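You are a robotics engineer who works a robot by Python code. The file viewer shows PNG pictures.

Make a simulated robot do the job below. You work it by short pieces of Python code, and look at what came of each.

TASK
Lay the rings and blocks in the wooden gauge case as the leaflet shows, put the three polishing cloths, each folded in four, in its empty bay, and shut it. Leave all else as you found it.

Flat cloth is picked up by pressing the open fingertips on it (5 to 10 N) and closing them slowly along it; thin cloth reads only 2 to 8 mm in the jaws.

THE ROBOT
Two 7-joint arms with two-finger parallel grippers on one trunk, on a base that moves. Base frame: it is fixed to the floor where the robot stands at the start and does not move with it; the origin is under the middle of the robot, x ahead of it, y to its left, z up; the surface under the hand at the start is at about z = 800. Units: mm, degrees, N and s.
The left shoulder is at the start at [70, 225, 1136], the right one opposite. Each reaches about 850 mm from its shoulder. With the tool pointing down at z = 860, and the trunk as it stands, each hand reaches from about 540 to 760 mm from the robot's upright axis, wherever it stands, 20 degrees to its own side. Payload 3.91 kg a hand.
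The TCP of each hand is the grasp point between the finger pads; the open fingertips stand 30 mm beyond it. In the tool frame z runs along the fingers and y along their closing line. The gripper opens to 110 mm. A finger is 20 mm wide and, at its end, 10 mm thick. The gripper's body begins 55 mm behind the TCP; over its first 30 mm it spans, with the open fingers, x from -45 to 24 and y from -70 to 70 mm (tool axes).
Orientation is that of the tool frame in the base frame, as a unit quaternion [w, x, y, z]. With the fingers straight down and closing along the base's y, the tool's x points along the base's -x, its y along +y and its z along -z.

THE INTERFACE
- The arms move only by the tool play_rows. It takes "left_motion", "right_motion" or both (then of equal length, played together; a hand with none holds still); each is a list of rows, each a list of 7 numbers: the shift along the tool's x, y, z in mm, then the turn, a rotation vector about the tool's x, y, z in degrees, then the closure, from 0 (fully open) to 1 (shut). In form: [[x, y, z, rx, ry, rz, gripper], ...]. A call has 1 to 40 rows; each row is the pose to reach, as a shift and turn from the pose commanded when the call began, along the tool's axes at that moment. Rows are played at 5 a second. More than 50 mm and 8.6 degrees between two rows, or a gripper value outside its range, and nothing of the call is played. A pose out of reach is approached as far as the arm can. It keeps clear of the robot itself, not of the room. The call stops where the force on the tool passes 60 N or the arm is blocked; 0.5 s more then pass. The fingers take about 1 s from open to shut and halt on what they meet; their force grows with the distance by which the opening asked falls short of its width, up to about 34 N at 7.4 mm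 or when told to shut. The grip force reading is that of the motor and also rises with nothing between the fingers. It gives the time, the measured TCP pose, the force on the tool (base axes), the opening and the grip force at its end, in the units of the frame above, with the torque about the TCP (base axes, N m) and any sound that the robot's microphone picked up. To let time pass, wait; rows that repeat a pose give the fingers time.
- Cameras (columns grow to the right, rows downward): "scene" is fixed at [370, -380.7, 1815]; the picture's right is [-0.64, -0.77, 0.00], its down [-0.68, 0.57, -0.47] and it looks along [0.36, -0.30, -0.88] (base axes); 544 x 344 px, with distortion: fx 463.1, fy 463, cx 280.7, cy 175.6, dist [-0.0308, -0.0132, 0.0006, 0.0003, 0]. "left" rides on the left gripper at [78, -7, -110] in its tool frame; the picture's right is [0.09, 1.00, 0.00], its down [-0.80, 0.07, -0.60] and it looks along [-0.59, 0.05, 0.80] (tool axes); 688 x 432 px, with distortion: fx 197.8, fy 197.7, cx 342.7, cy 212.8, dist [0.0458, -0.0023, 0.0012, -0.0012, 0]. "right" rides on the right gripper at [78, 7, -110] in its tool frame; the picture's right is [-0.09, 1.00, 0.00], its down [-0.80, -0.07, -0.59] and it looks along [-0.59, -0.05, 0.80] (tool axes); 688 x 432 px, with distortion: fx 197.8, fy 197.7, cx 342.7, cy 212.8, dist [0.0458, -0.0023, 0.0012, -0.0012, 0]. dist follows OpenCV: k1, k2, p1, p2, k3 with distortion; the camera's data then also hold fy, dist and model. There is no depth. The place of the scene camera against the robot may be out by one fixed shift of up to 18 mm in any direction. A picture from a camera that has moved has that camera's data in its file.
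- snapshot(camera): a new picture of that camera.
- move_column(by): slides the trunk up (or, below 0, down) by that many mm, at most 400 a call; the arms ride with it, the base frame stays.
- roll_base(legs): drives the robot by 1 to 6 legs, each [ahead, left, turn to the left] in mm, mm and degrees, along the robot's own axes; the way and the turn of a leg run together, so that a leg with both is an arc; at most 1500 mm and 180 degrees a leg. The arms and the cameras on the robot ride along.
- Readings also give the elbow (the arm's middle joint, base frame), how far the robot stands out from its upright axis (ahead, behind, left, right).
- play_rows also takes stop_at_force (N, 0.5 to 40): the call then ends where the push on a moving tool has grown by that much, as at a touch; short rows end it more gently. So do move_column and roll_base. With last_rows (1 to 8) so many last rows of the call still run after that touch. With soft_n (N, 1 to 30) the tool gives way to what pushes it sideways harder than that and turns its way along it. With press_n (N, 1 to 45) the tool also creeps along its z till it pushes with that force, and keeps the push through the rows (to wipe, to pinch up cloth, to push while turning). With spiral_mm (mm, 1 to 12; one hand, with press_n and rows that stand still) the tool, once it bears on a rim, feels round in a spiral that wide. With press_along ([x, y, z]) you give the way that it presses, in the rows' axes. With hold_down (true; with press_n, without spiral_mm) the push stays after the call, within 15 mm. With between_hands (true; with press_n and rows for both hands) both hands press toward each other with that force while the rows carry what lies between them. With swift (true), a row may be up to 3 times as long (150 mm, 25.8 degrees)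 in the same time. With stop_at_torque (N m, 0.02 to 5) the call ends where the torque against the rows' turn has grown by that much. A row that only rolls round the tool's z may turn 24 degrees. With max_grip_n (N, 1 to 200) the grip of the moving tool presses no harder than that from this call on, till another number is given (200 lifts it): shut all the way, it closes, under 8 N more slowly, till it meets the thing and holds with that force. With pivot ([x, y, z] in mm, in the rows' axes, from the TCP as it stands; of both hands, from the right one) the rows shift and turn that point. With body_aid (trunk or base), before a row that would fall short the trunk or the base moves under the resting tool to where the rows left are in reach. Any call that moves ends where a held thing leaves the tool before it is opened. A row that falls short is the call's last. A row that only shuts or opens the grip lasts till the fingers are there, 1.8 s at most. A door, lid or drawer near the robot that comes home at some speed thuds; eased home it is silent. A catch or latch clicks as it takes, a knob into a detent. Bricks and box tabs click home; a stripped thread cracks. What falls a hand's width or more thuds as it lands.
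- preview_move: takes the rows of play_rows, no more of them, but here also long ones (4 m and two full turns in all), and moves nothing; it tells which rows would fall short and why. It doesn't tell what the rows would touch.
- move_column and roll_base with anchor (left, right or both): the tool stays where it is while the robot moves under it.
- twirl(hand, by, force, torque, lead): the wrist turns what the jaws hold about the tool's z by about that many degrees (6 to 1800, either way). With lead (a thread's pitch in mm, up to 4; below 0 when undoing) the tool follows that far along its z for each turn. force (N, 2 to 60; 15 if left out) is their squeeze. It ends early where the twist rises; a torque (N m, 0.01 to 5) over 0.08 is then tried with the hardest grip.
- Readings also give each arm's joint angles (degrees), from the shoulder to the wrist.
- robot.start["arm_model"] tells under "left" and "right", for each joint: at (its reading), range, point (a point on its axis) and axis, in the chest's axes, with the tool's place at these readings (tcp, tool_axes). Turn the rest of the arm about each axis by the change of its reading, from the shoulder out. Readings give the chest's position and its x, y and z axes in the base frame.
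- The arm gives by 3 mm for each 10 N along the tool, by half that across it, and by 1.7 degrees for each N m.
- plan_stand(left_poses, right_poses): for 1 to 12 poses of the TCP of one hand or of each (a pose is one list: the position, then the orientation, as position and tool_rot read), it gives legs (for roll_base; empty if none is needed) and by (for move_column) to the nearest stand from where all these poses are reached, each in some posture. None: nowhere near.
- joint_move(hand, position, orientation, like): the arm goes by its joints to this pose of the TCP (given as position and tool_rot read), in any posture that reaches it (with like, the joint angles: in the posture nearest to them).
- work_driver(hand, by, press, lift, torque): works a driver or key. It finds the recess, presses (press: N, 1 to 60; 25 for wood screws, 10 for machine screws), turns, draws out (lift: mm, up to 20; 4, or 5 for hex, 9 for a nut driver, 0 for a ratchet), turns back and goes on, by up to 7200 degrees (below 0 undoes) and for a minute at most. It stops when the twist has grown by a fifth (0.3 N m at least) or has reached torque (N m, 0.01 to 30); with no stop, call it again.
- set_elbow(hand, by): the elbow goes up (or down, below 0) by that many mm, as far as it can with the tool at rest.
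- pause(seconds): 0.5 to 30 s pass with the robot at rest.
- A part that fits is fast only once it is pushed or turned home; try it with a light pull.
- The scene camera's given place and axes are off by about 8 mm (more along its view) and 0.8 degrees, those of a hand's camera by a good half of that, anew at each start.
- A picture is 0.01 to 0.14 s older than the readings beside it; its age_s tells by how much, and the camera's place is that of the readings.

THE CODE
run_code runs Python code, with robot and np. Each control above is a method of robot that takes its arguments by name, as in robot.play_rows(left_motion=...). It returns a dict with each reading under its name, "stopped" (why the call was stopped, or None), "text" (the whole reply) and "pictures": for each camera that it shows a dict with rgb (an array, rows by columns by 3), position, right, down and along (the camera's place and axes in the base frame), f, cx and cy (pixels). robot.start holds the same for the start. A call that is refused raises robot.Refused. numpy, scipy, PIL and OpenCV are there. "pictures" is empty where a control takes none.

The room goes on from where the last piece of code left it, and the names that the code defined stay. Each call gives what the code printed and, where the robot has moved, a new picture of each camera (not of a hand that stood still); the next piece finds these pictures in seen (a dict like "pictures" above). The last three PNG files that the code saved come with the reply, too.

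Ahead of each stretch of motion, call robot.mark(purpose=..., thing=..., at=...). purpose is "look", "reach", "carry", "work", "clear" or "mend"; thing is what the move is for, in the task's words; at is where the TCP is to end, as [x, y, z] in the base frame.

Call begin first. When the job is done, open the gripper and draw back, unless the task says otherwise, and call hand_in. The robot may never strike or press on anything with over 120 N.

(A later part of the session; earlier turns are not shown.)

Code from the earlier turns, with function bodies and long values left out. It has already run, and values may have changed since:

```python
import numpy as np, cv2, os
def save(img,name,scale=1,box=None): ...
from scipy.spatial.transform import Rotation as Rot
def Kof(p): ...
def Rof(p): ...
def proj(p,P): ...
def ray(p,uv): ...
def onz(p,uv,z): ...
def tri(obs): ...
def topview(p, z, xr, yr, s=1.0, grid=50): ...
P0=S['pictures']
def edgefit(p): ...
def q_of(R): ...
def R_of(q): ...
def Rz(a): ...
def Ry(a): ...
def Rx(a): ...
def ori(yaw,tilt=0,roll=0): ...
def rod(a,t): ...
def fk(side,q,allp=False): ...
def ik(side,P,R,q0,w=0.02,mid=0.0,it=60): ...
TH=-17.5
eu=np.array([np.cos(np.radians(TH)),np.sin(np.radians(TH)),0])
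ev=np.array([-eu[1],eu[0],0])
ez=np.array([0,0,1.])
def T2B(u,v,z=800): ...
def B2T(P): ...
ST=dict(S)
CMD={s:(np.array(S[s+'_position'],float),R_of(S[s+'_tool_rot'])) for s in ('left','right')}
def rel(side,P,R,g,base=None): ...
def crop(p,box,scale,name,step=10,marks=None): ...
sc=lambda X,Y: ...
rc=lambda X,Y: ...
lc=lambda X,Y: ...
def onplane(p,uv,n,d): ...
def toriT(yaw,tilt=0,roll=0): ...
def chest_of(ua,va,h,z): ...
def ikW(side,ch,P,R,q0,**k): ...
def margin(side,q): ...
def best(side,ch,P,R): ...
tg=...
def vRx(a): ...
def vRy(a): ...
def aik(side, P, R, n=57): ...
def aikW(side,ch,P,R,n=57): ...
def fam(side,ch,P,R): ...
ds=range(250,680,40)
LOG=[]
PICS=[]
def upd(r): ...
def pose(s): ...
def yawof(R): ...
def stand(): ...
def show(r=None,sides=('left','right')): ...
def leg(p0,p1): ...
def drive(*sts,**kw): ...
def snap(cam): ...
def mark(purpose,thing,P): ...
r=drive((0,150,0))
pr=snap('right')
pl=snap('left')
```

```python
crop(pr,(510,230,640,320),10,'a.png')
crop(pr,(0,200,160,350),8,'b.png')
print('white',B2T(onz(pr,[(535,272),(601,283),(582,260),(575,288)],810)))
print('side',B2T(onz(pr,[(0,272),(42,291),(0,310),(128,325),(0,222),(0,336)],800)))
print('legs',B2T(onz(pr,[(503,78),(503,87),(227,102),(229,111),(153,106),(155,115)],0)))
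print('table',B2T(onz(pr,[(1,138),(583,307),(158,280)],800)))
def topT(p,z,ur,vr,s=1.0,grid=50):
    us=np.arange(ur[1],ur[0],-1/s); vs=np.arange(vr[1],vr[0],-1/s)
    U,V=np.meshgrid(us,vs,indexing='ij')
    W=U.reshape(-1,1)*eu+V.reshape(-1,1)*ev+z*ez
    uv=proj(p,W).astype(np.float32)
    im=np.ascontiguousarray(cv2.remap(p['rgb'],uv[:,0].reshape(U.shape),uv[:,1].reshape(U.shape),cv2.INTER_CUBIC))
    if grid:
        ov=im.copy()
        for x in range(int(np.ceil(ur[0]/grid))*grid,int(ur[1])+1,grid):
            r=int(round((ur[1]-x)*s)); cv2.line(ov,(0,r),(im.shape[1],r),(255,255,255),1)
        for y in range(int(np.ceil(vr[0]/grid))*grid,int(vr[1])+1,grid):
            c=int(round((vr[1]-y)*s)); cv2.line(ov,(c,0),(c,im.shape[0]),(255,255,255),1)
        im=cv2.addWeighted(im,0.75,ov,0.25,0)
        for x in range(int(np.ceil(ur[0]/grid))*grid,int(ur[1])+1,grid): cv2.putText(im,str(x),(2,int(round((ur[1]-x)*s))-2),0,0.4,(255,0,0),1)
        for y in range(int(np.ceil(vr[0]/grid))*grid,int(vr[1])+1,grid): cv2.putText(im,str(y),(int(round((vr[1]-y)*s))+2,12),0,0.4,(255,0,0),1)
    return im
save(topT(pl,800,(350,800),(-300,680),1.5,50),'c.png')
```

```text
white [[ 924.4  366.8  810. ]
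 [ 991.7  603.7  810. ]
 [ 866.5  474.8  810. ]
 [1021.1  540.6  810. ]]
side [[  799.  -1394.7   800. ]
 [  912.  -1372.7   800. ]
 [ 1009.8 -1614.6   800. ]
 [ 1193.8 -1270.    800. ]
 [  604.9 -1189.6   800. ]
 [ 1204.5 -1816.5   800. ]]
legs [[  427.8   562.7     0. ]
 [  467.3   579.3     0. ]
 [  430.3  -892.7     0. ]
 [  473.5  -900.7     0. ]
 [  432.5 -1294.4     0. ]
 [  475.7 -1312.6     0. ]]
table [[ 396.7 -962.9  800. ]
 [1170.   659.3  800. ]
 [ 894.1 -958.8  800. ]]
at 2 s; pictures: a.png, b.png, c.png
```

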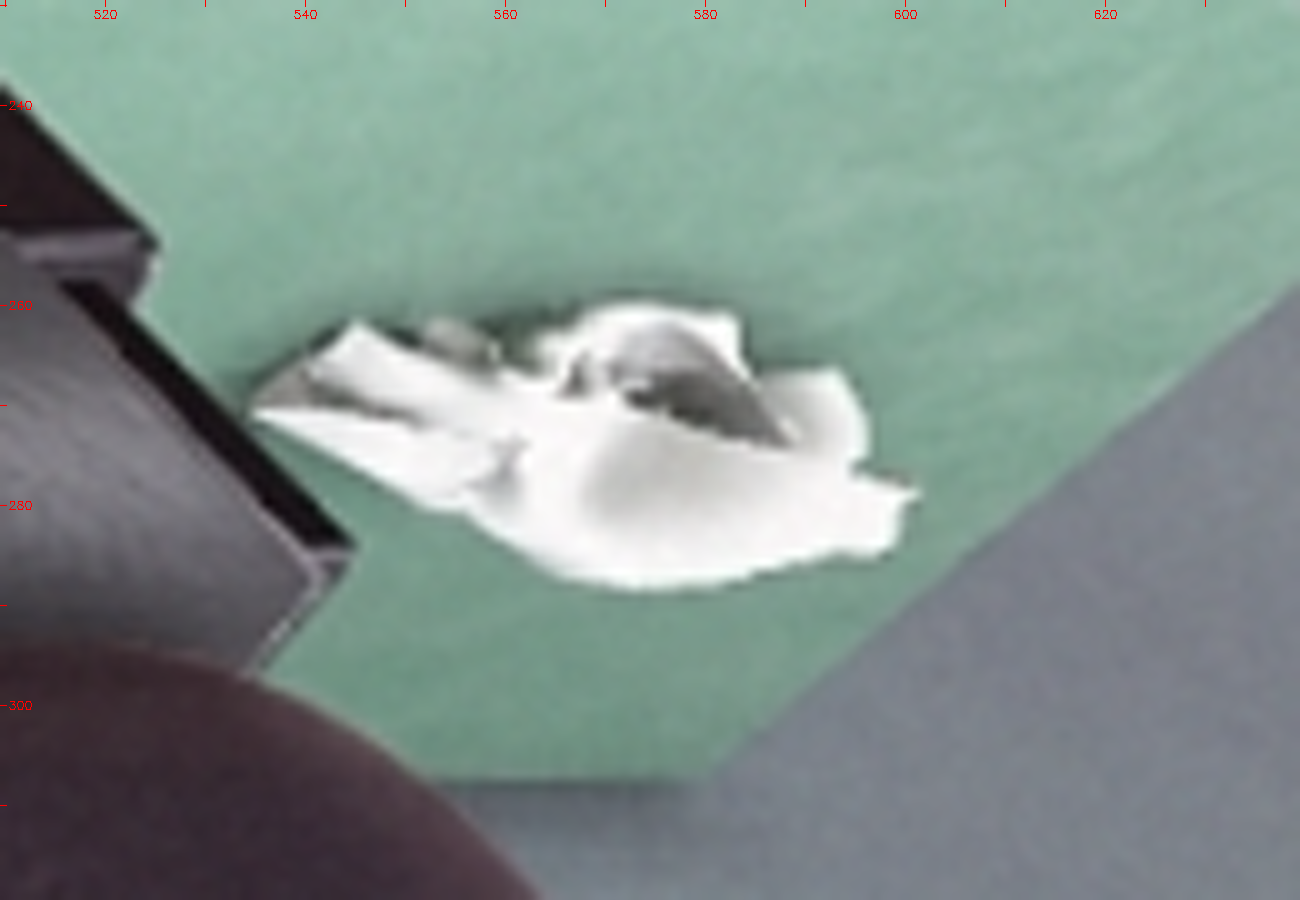

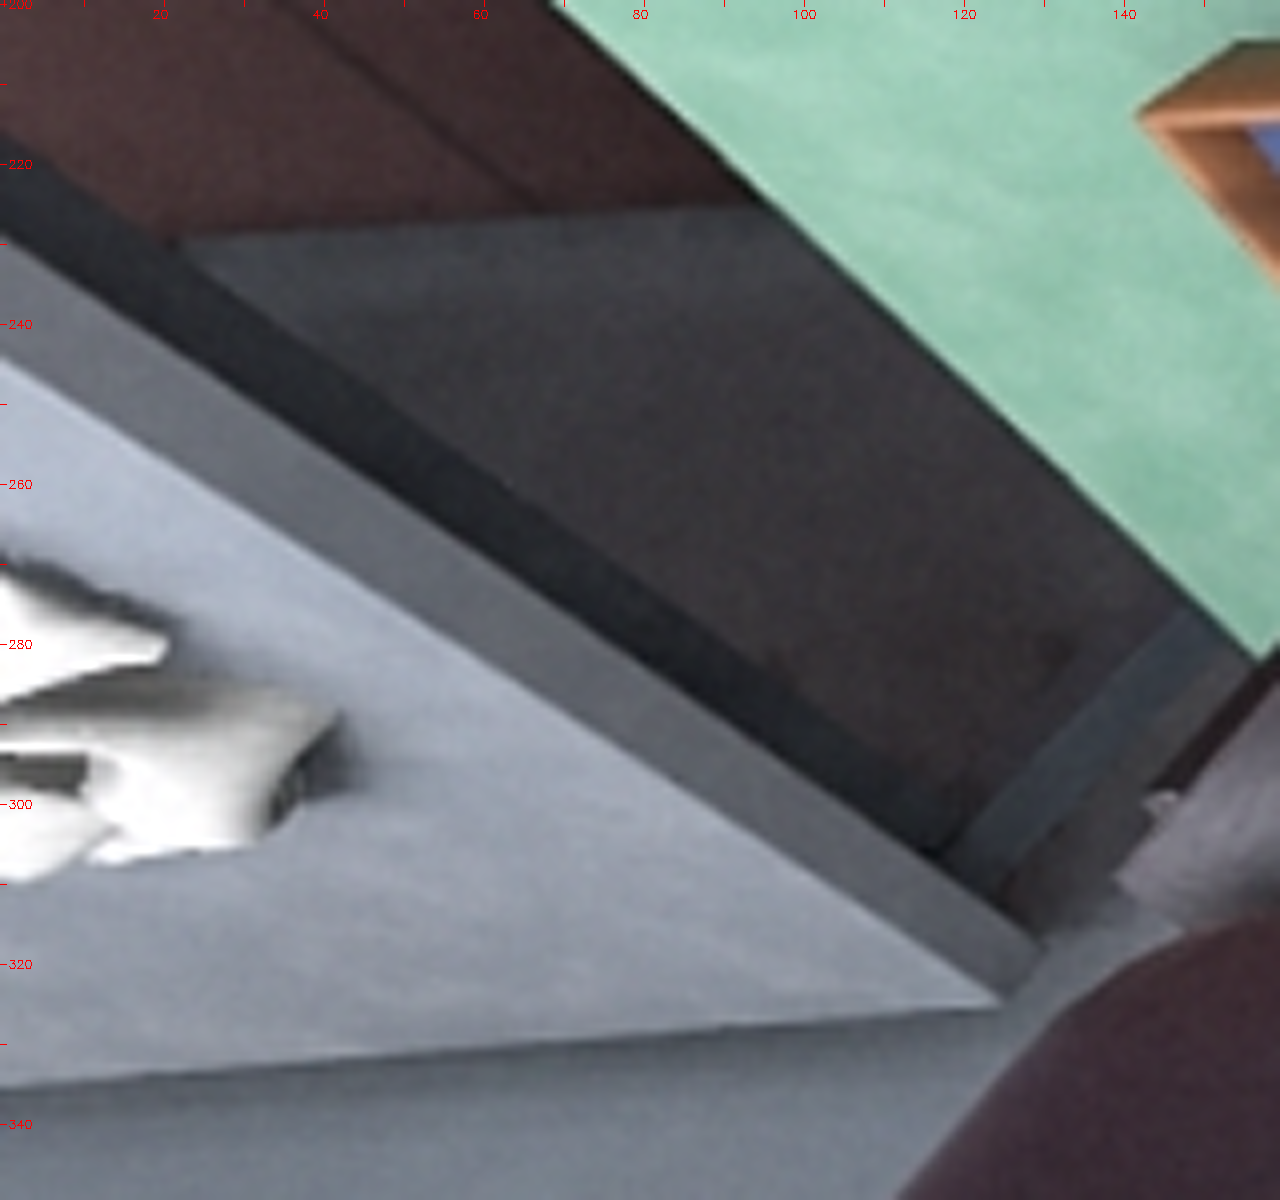

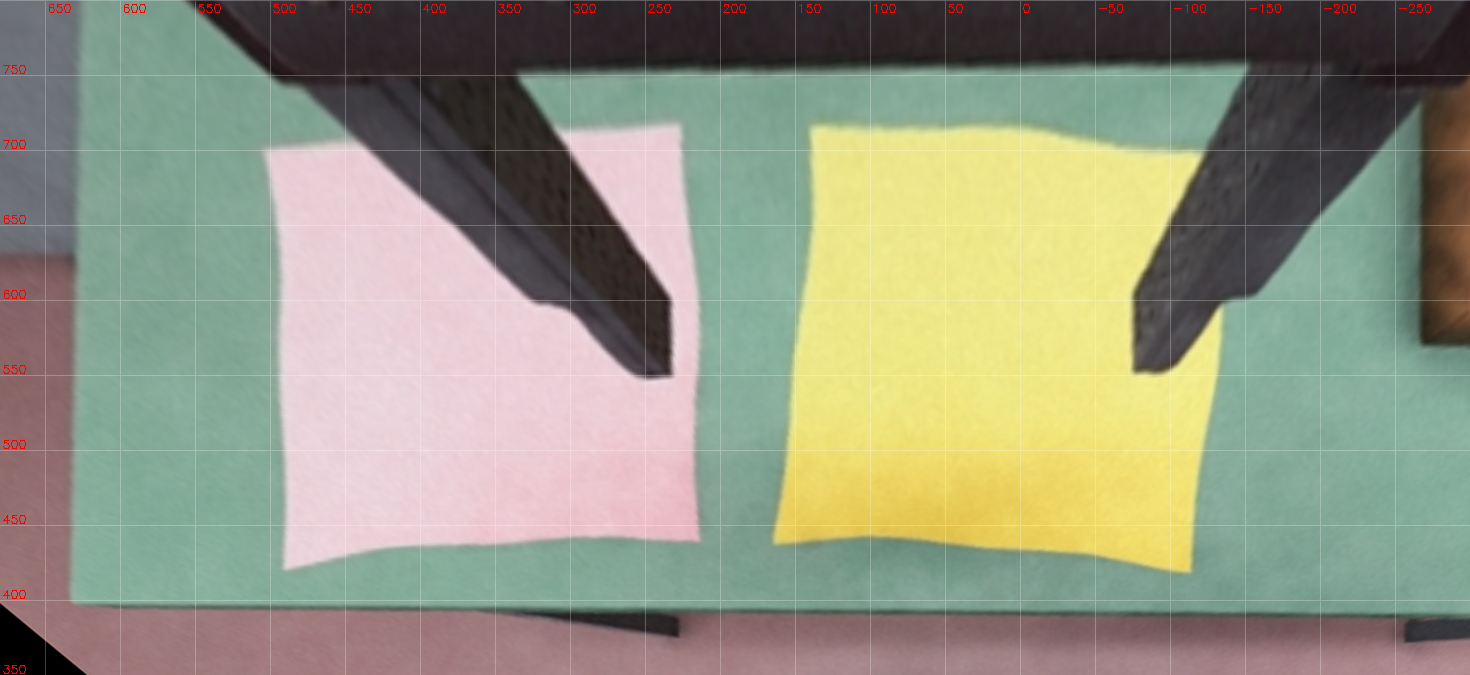

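```python
mark('reach','rings',T2B(720,65,1236))
r=upd(robot.move_column(by=150));show(r)
r=drive((280,130,0));show(r)
pr=snap('right');pl=snap('left')
save(topT(pl,810,(600,1200),(-350,680),1.5,50),'a.png')
save(topT(pr,810,(600,1200),(-350,680),1.5,50),'b.png')
```

```text
t 4.3 stopped None stand [ -7.4 145.7   1.4] chest z 1285.8
  left T [ 431.3   66.3 1235.5] yaw 1.1 z [-0.002, 0.002, -1.0] w 110.1 gf 0.1 F [ 0.1 -0.2 -1.4] q [156, -10, -132, 89, -28, 65, -158]
  right T [ 381.4 -254.1 1296. ] yaw 0.9 z [-0.002, -0.0, -1.0] w 110.1 gf 0.1 F [-1.7  2.1  2. ] q [3, 144, 7, 103, -84, 55, 108]
t 6.9 stopped None stand [284.7 129.6   0. ] chest z 1285.8
  left T [ 716.7   40.5 1237.8] yaw -0.2 z [0.002, 0.0, -1.0] w 110.1 gf 0.1 F [ 0.7 -0.6 -1.4] q [156, -10, -132, 89, -28, 65, -157]
  right T [ 660.1 -278.2 1298.1] yaw -0.2 z [0.002, 0.0, -1.0] w 110.1 gf 0.1 F [-0.1  0.4  1.7] q [3, 144, 7, 103, -84, 55, 108]
at 7 s; pictures: scene, right, left, a.png, b.png
```

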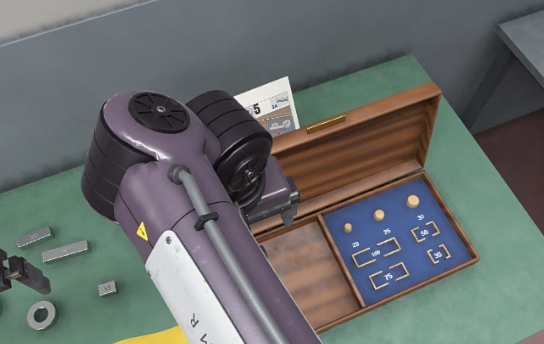

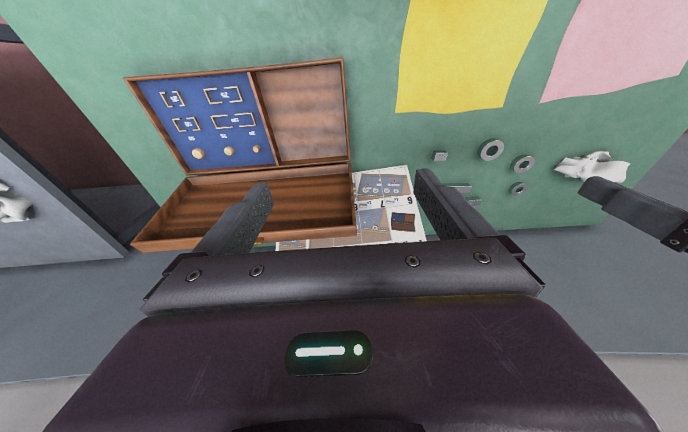

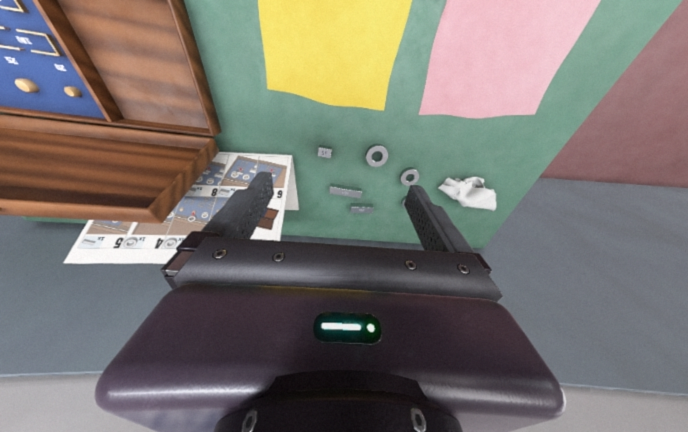

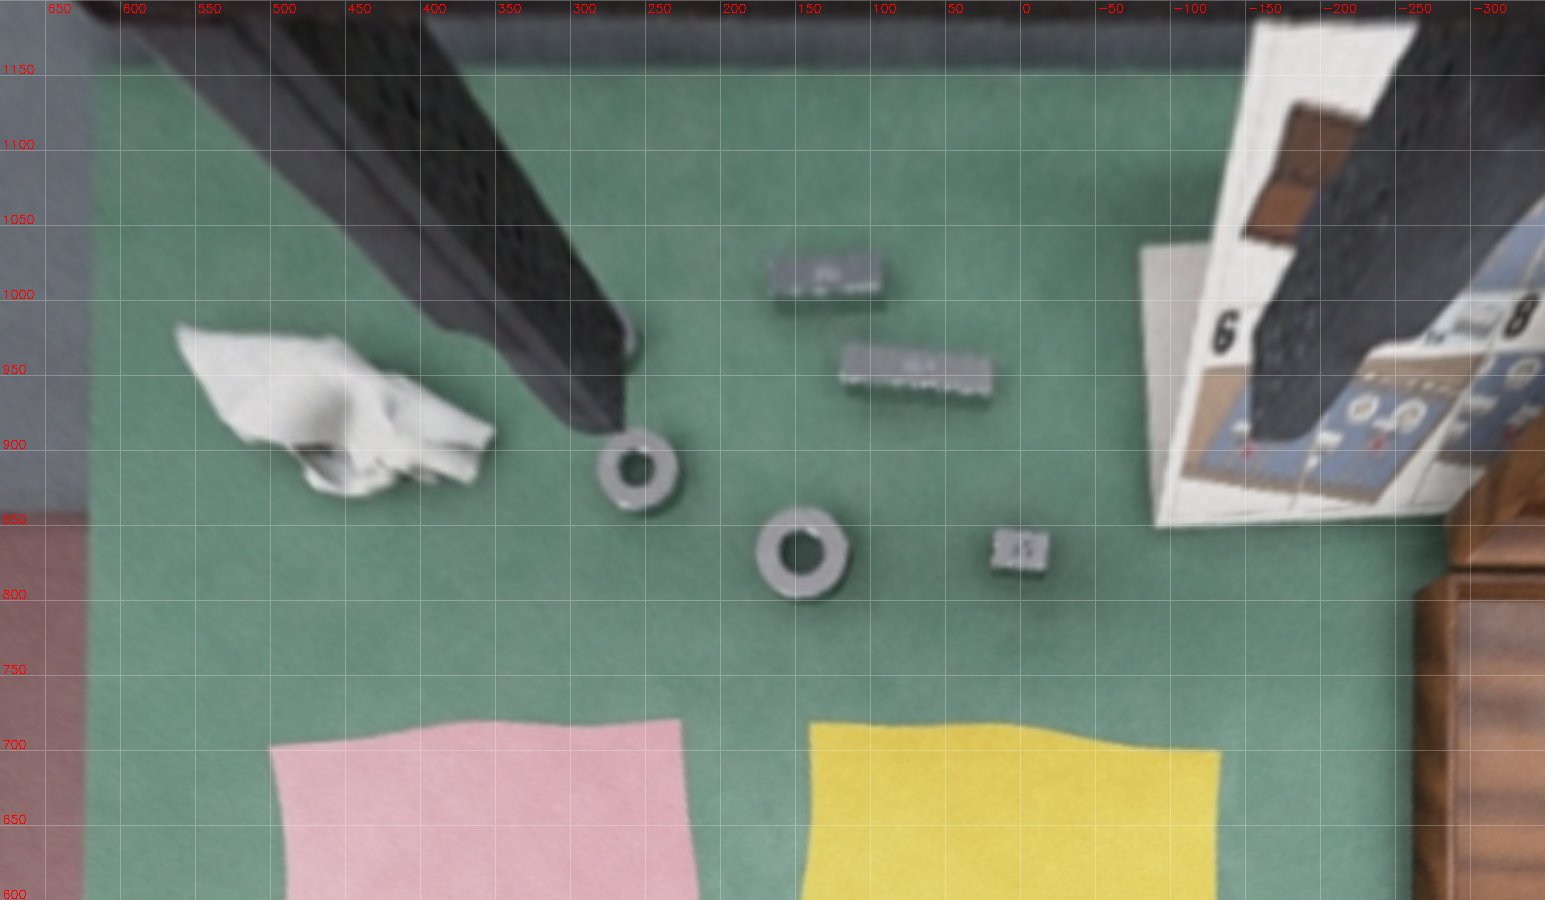

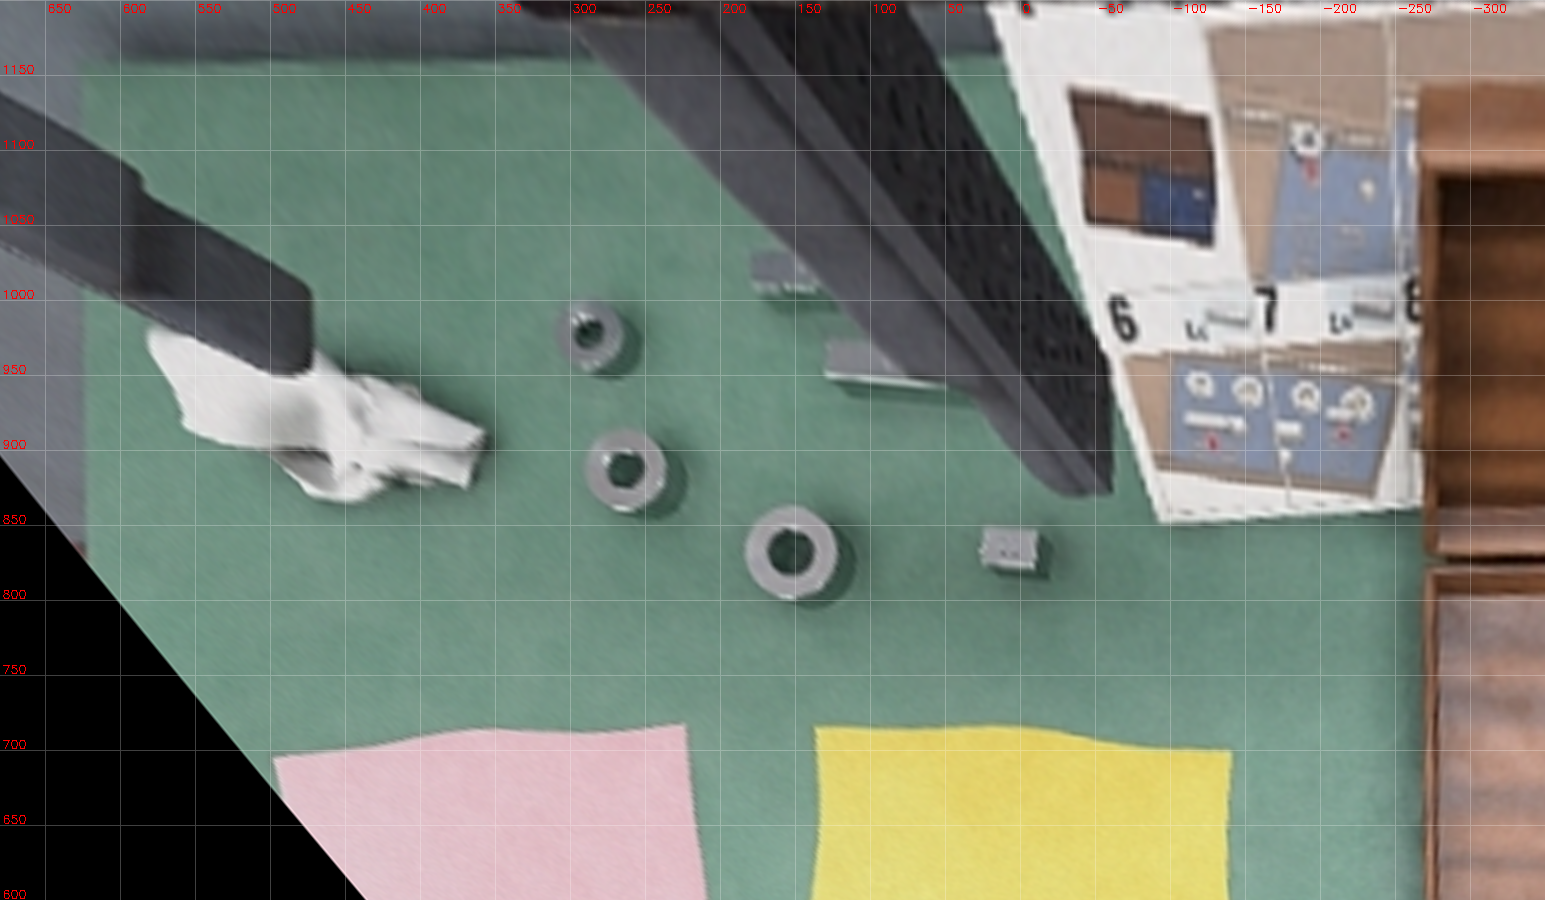

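```python
save(np.ascontiguousarray(pl['rgb'][130:280,0:320][::-1,::-1]),'a.png',5)
save(np.ascontiguousarray(pl['rgb'][130:250,300:520][::-1,::-1]),'b.png',7)
save(np.ascontiguousarray(pr['rgb'][40:290,0:440][::-1,::-1]),'c.png',3.5)
```

```text
at 7 s; pictures: a.png, b.png, c.png
```

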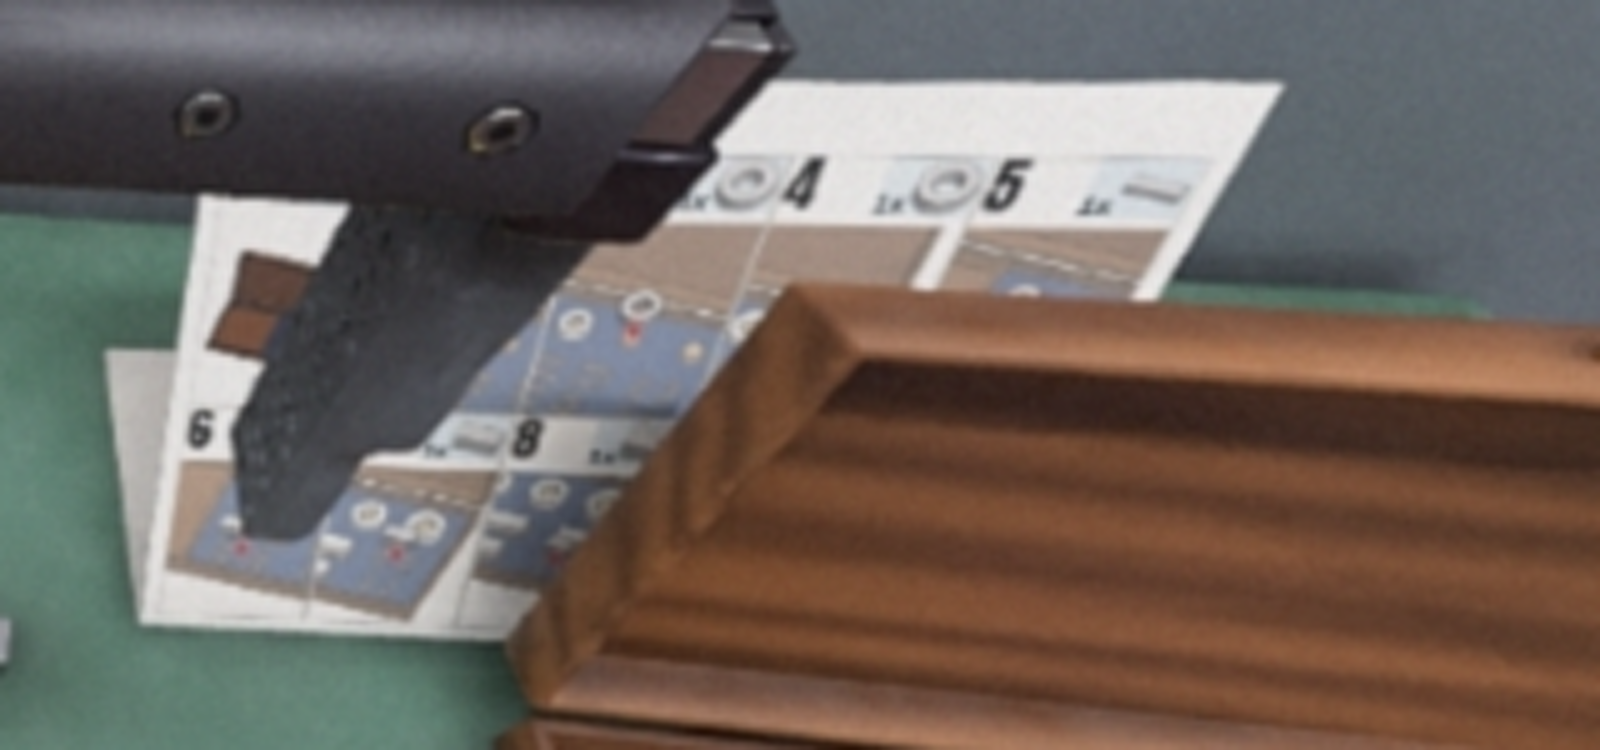

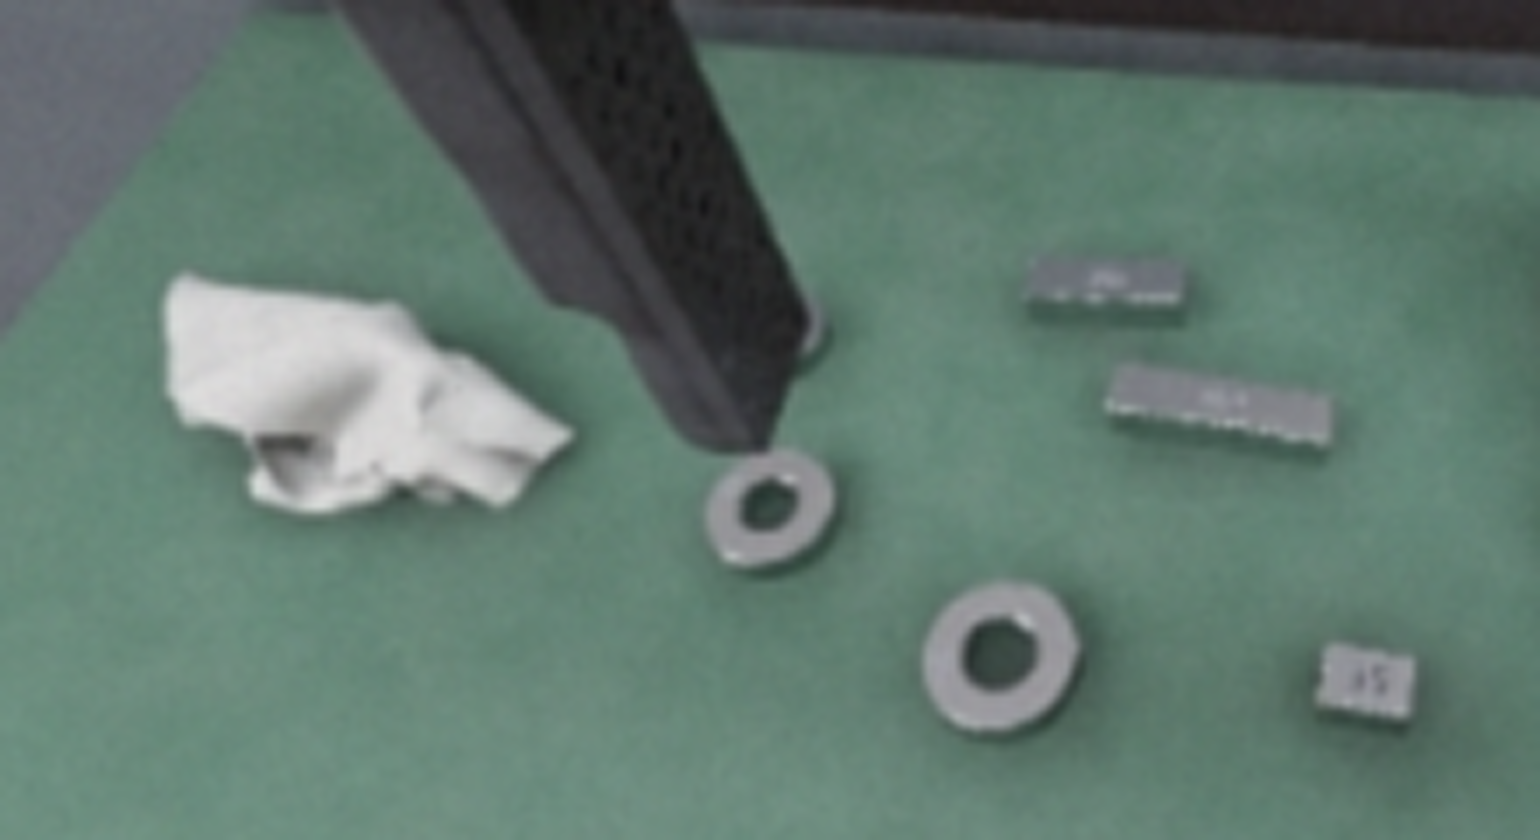

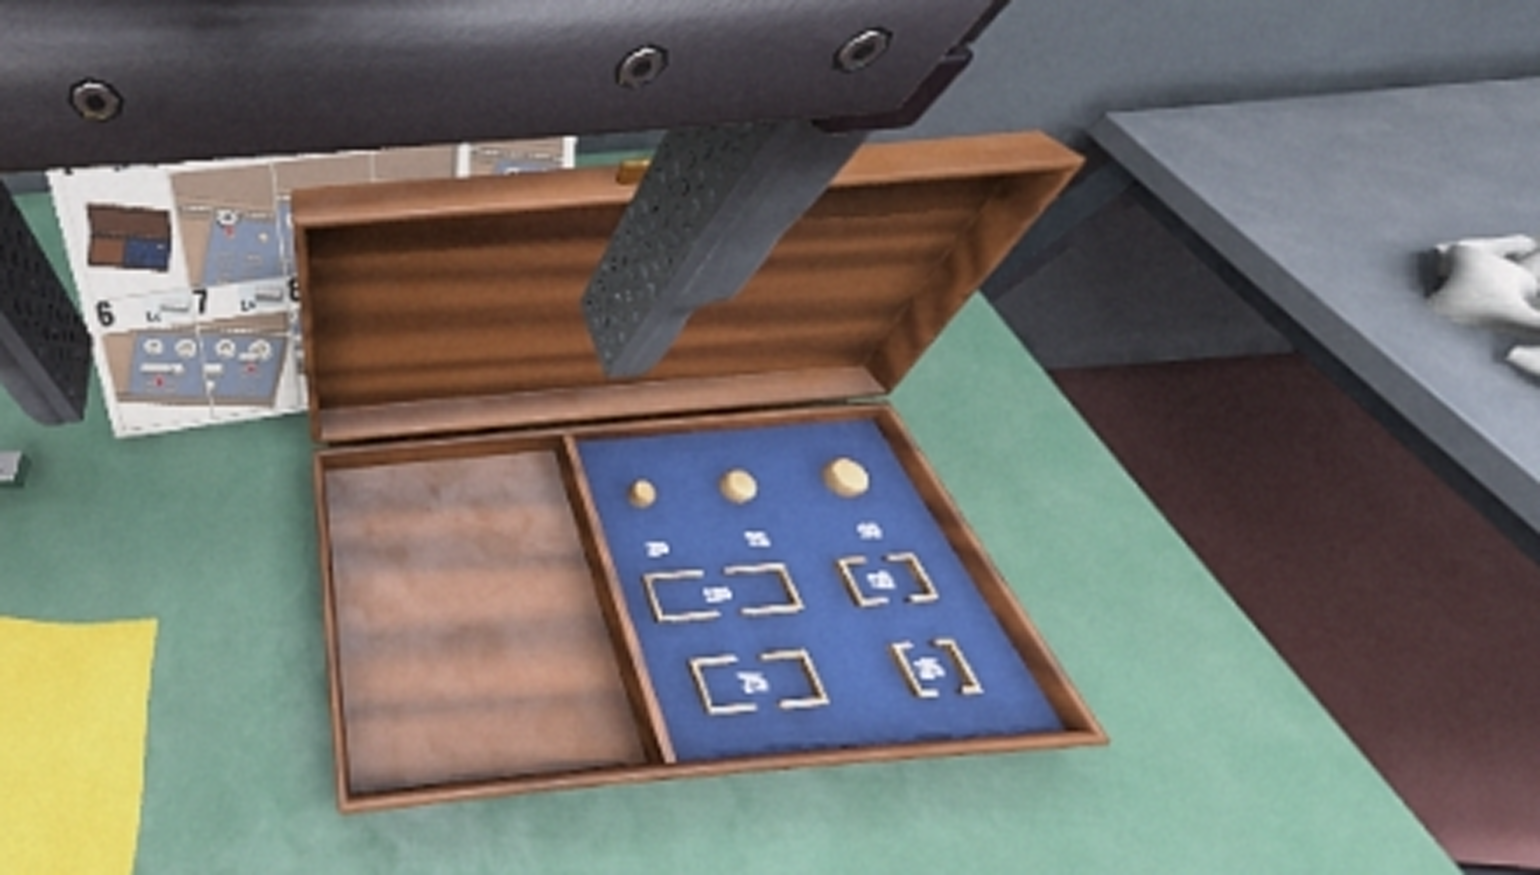

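```python
def tool2W(p,pts):
    P,R=p['tcp'];return P+np.atleast_2d(np.asarray(pts,float))@R.T
for p,n in ((pl,'a.png'),(pr,'b.png')):
    pts=[[x,s*y,z] for s in (-1,1) for x in (-10,10) for y in (55,65) for z in (30,)]+[[x,s*55,z] for s in (-1,1) for x in (-10,10) for z in (0,-30)]
    uv=proj(p,tool2W(p,pts));print(uv)
    crop(p,(190,150,510,280),5,n,10,uv)
    P,R=p['tcp'];print('cam in tool',R.T@(p['position']-P),np.round(Rof(p)@R,4).tolist())
```

```text
[[274.2 192.7]
 [261.6 191.8]
 [271.1 170. ]
 [257.4 168.8]
 [405.5 202.8]
 [417.1 203.7]
 [412.6 181.8]
 [425.1 182.7]
 [262.2 214.8]
 [244.7 246.3]
 [257.4 189.8]
 [236.9 219. ]
 [416.1 225.6]
 [431.2 257.8]
 [425.4 202.8]
 [444.2 233.3]]
cam in tool [  78.4   -6.6 -111. ] [[0.0895, 0.996, 0.0002], [-0.801, 0.0721, -0.5943], [-0.592, 0.053, 0.8042]]
[[278.  203.3]
 [266.3 204.1]
 [270.7 182.1]
 [258.  183. ]
 [410.5 193.7]
 [423.2 192.7]
 [413.7 170.9]
 [427.4 169.7]
 [266.9 226.5]
 [251.  259.4]
 [257.3 203.4]
 [237.5 234.7]
 [422.5 216.1]
 [439.8 248.3]
 [427.3 191.1]
 [447.8 220.9]]
cam in tool [  78.1    7.5 -109.3] [[-0.0865, 0.9962, 0.0014], [-0.8009, -0.0687, -0.5949], [-0.5925, -0.0526, 0.8038]]
at 7 s; pictures: a.png, b.png
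```

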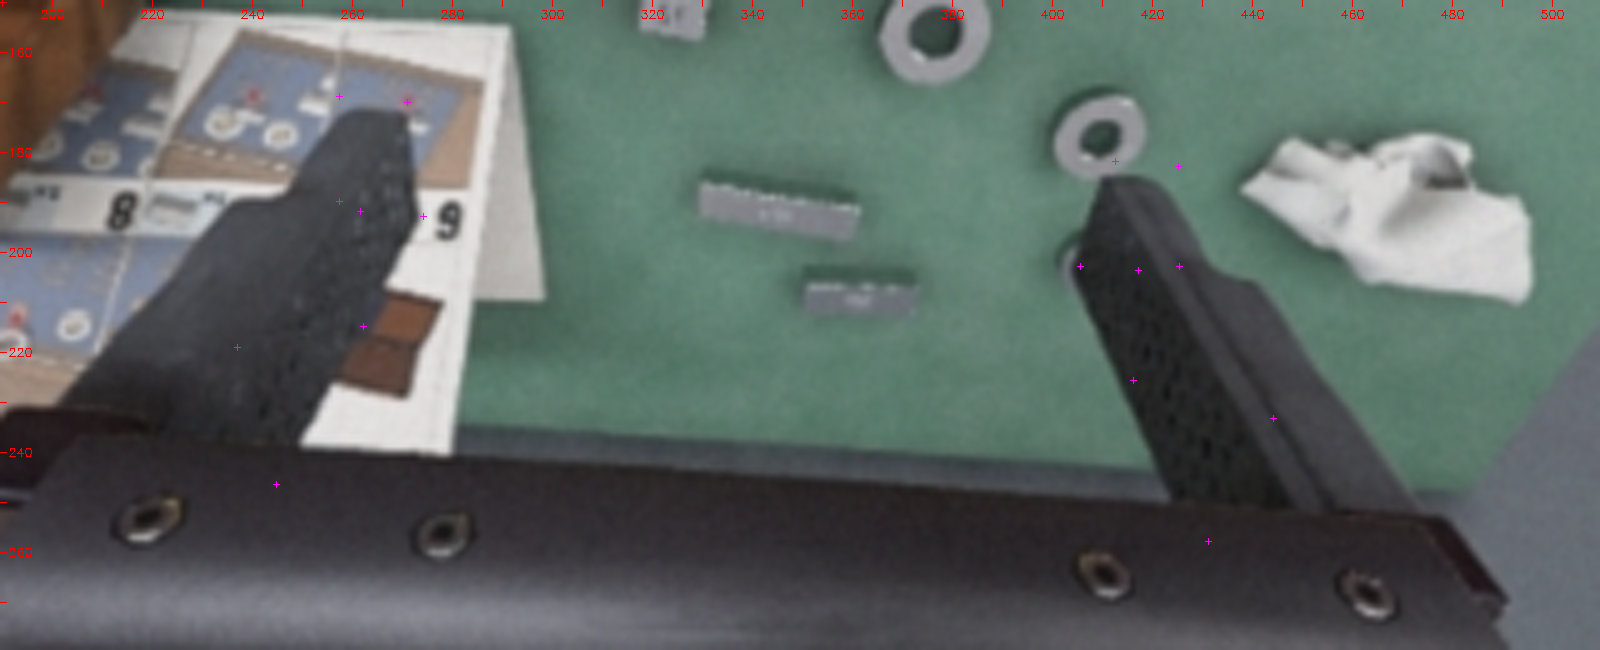

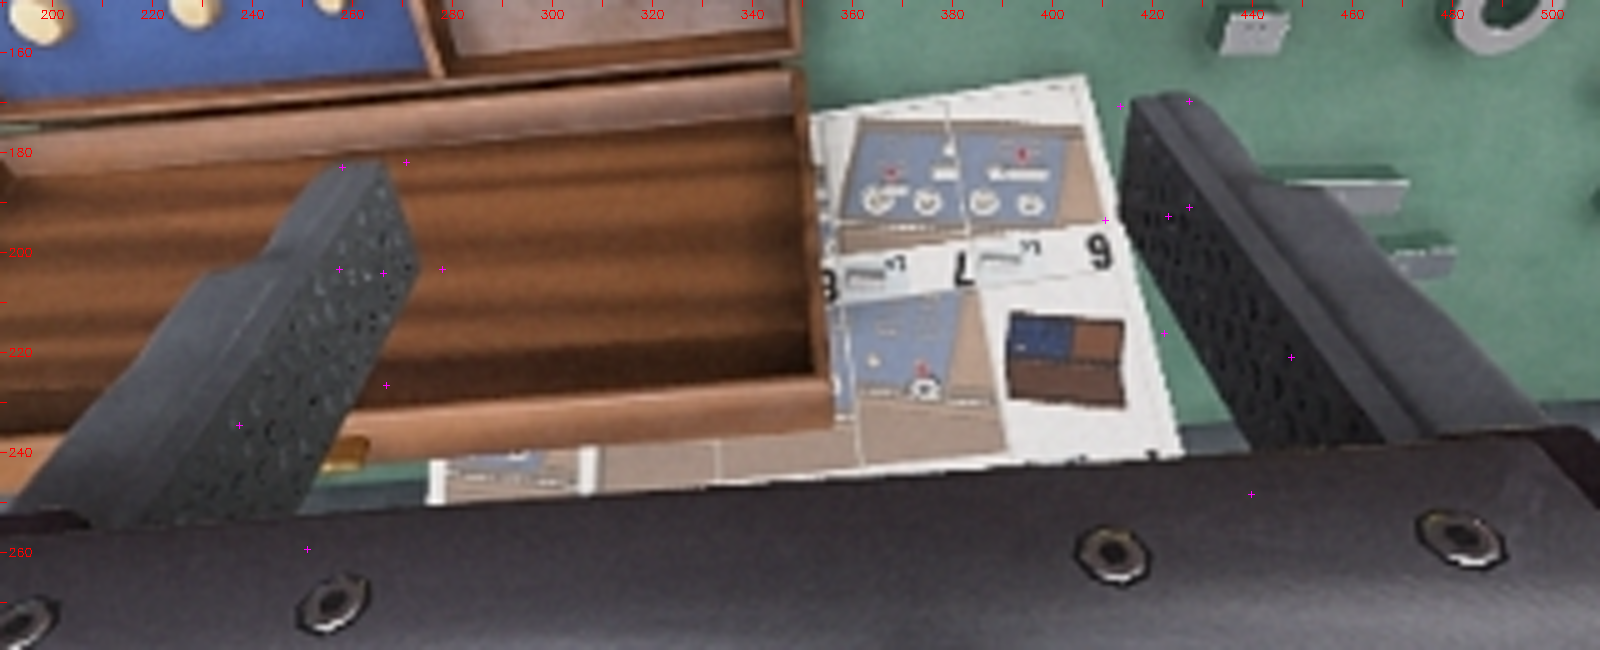

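```python
CAL={'left':np.zeros(6),'right':np.zeros(6),'scene':np.zeros(6)}
def corr(p,c=None,n=None):
    # picture with the calibrated camera: offsets in the camera's own axes (mm, deg)
    if 'raw' in p: p=p['raw']
    c=CAL[p['cam']] if c is None else c
    R=Rof(p);q=dict(p);q['raw']=p
    pos=p['position']+R.T@c[:3];R2=Rot.from_rotvec(c[3:],degrees=True).as_matrix().T@R
    if n is not None:
        piv=p['tcp'][0];dR=Rot.from_rotvec(n[3:],degrees=True).as_matrix()
        pos=piv+dR@(pos-piv)+n[:3];R2=R2@dR.T
    q['position']=pos;q['right'],q['down'],q['along']=R2;return q
def patch(p,c,h,s):
    g=np.arange(-h,h+1e-6,1/s);U,V=np.meshgrid(c[0]-g,c[1]-g,indexing='ij')
    uv=proj(p,U.reshape(-1,1)*eu+V.reshape(-1,1)*ev+c[2]*ez).astype(np.float32)
    ok=(uv[:,0]>0).all()&(uv[:,0]<p['rgb'].shape[1]-1).all()&(uv[:,1]>0).all()&(uv[:,1]<p['rgb'].shape[0]-1).all()
    return cv2.remap(p['rgb'],uv[:,0].reshape(U.shape),uv[:,1].reshape(U.shape),cv2.INTER_CUBIC),ok
def match(pa,pb,c,h=20,srch=14,s=2):
    A,oa=patch(pa,c,h,s);B,ob=patch(pb,c,h+srch,s)
    if not(oa and ob): return None
    f=lambda I:cv2.GaussianBlur(I.astype(np.float32).mean(2),(0,0),1.5)
    m=cv2.matchTemplate(f(B),f(A),cv2.TM_CCOEFF_NORMED);i,j=np.unravel_index(m.argmax(),m.shape)
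    if not(0<i<m.shape[0]-1 and 0<j<m.shape[1]-1): return None
    sub=lambda a,b,c_:0.5*(a-c_)/(a-2*b+c_)
    di=i+sub(*m[i-1:i+2,j])-srch*s;dj=j+sub(*m[i,j-1:j+2])-srch*s
    cb=np.array([c[0]-di/s,c[1]-dj/s,c[2]])
    return proj(pb,T2B(*cb))[0],m.max(),cb
OBS=[]  # (picture id, point name, uv, sigma px)
PTS={}
def addfeat(name,ref,c,ids,h=20,thr=0.93,sig=0.3,srch=14):
    pa=corr(PICS[ref]);PTS[name]=np.array(c,float)
    global OBS
    OBS=[o for o in OBS if o[1]!=name]
    OBS.append((ref,name,proj(pa,T2B(*c))[0],sig));out=[]
    for i in ids:
        if i==ref: continue
        m=match(pa,corr(PICS[i]),c,h,srch)
        if m is not None and m[1]>thr: OBS.append((i,name,m[0],sig));out.append((i,round(float(m[1]),2),(m[2]-c)[:2].round(1).tolist()))
    print(name,out)
ids=range(7)
addfeat('yFL',4,(437,163,801),ids);addfeat('yFR',4,(418,-113,801),ids);addfeat('yBL',4,(717,140,801),ids,15);addfeat('yBR',3,(699,-138,801),ids)
addfeat('pFL',4,(420,490,801),ids,15);addfeat('pFR',4,(440,215,801),ids);addfeat('pBL',4,(700,503,801),ids);addfeat('pBR',4,(717,227,801),ids,15)
save(topT(PICS[1],808,(570,840),(-800,-480),4,20),'a.png')
save(topT(PICS[5],808,(570,840),(-800,-480),4,20),'b.png')
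save(topT(PICS[0],808,(570,840),(-800,-480),4,20),'c.png')
```

```text
yFL [(1, 0.98, [-3.1, 1.2]), (2, 0.97, [0.6, 0.2]), (3, 0.99, [-3.7, 1.4])]
yFR [(1, 0.97, [-0.2, -1.8]), (2, 0.98, [1.0, 0.4]), (3, 0.99, [-0.8, -2.1])]
yBL [(2, 0.99, [1.4, 0.7]), (5, 0.98, [2.1, 2.8]), (6, 0.99, [4.1, 2.7])]
yBR [(1, 0.99, [-0.1, 0.1]), (5, 0.97, [-2.2, -1.9]), (6, 0.95, [-2.6, 0.4])]
pFL [(2, 1.0, [0.5, -1.1])]
pFR [(1, 0.99, [-3.8, 2.7]), (2, 1.0, [0.6, 0.2]), (3, 0.99, [-4.4, 2.7])]
pBL [(1, 0.99, [-0.5, 12.8]), (6, 1.0, [3.8, 5.3])]
pBR [(3, 0.99, [3.6, 7.9]), (5, 0.99, [2.3, 4.5]), (6, 0.99, [5.2, 3.8])]
at 7 s; pictures: a.png, b.png, c.png
```

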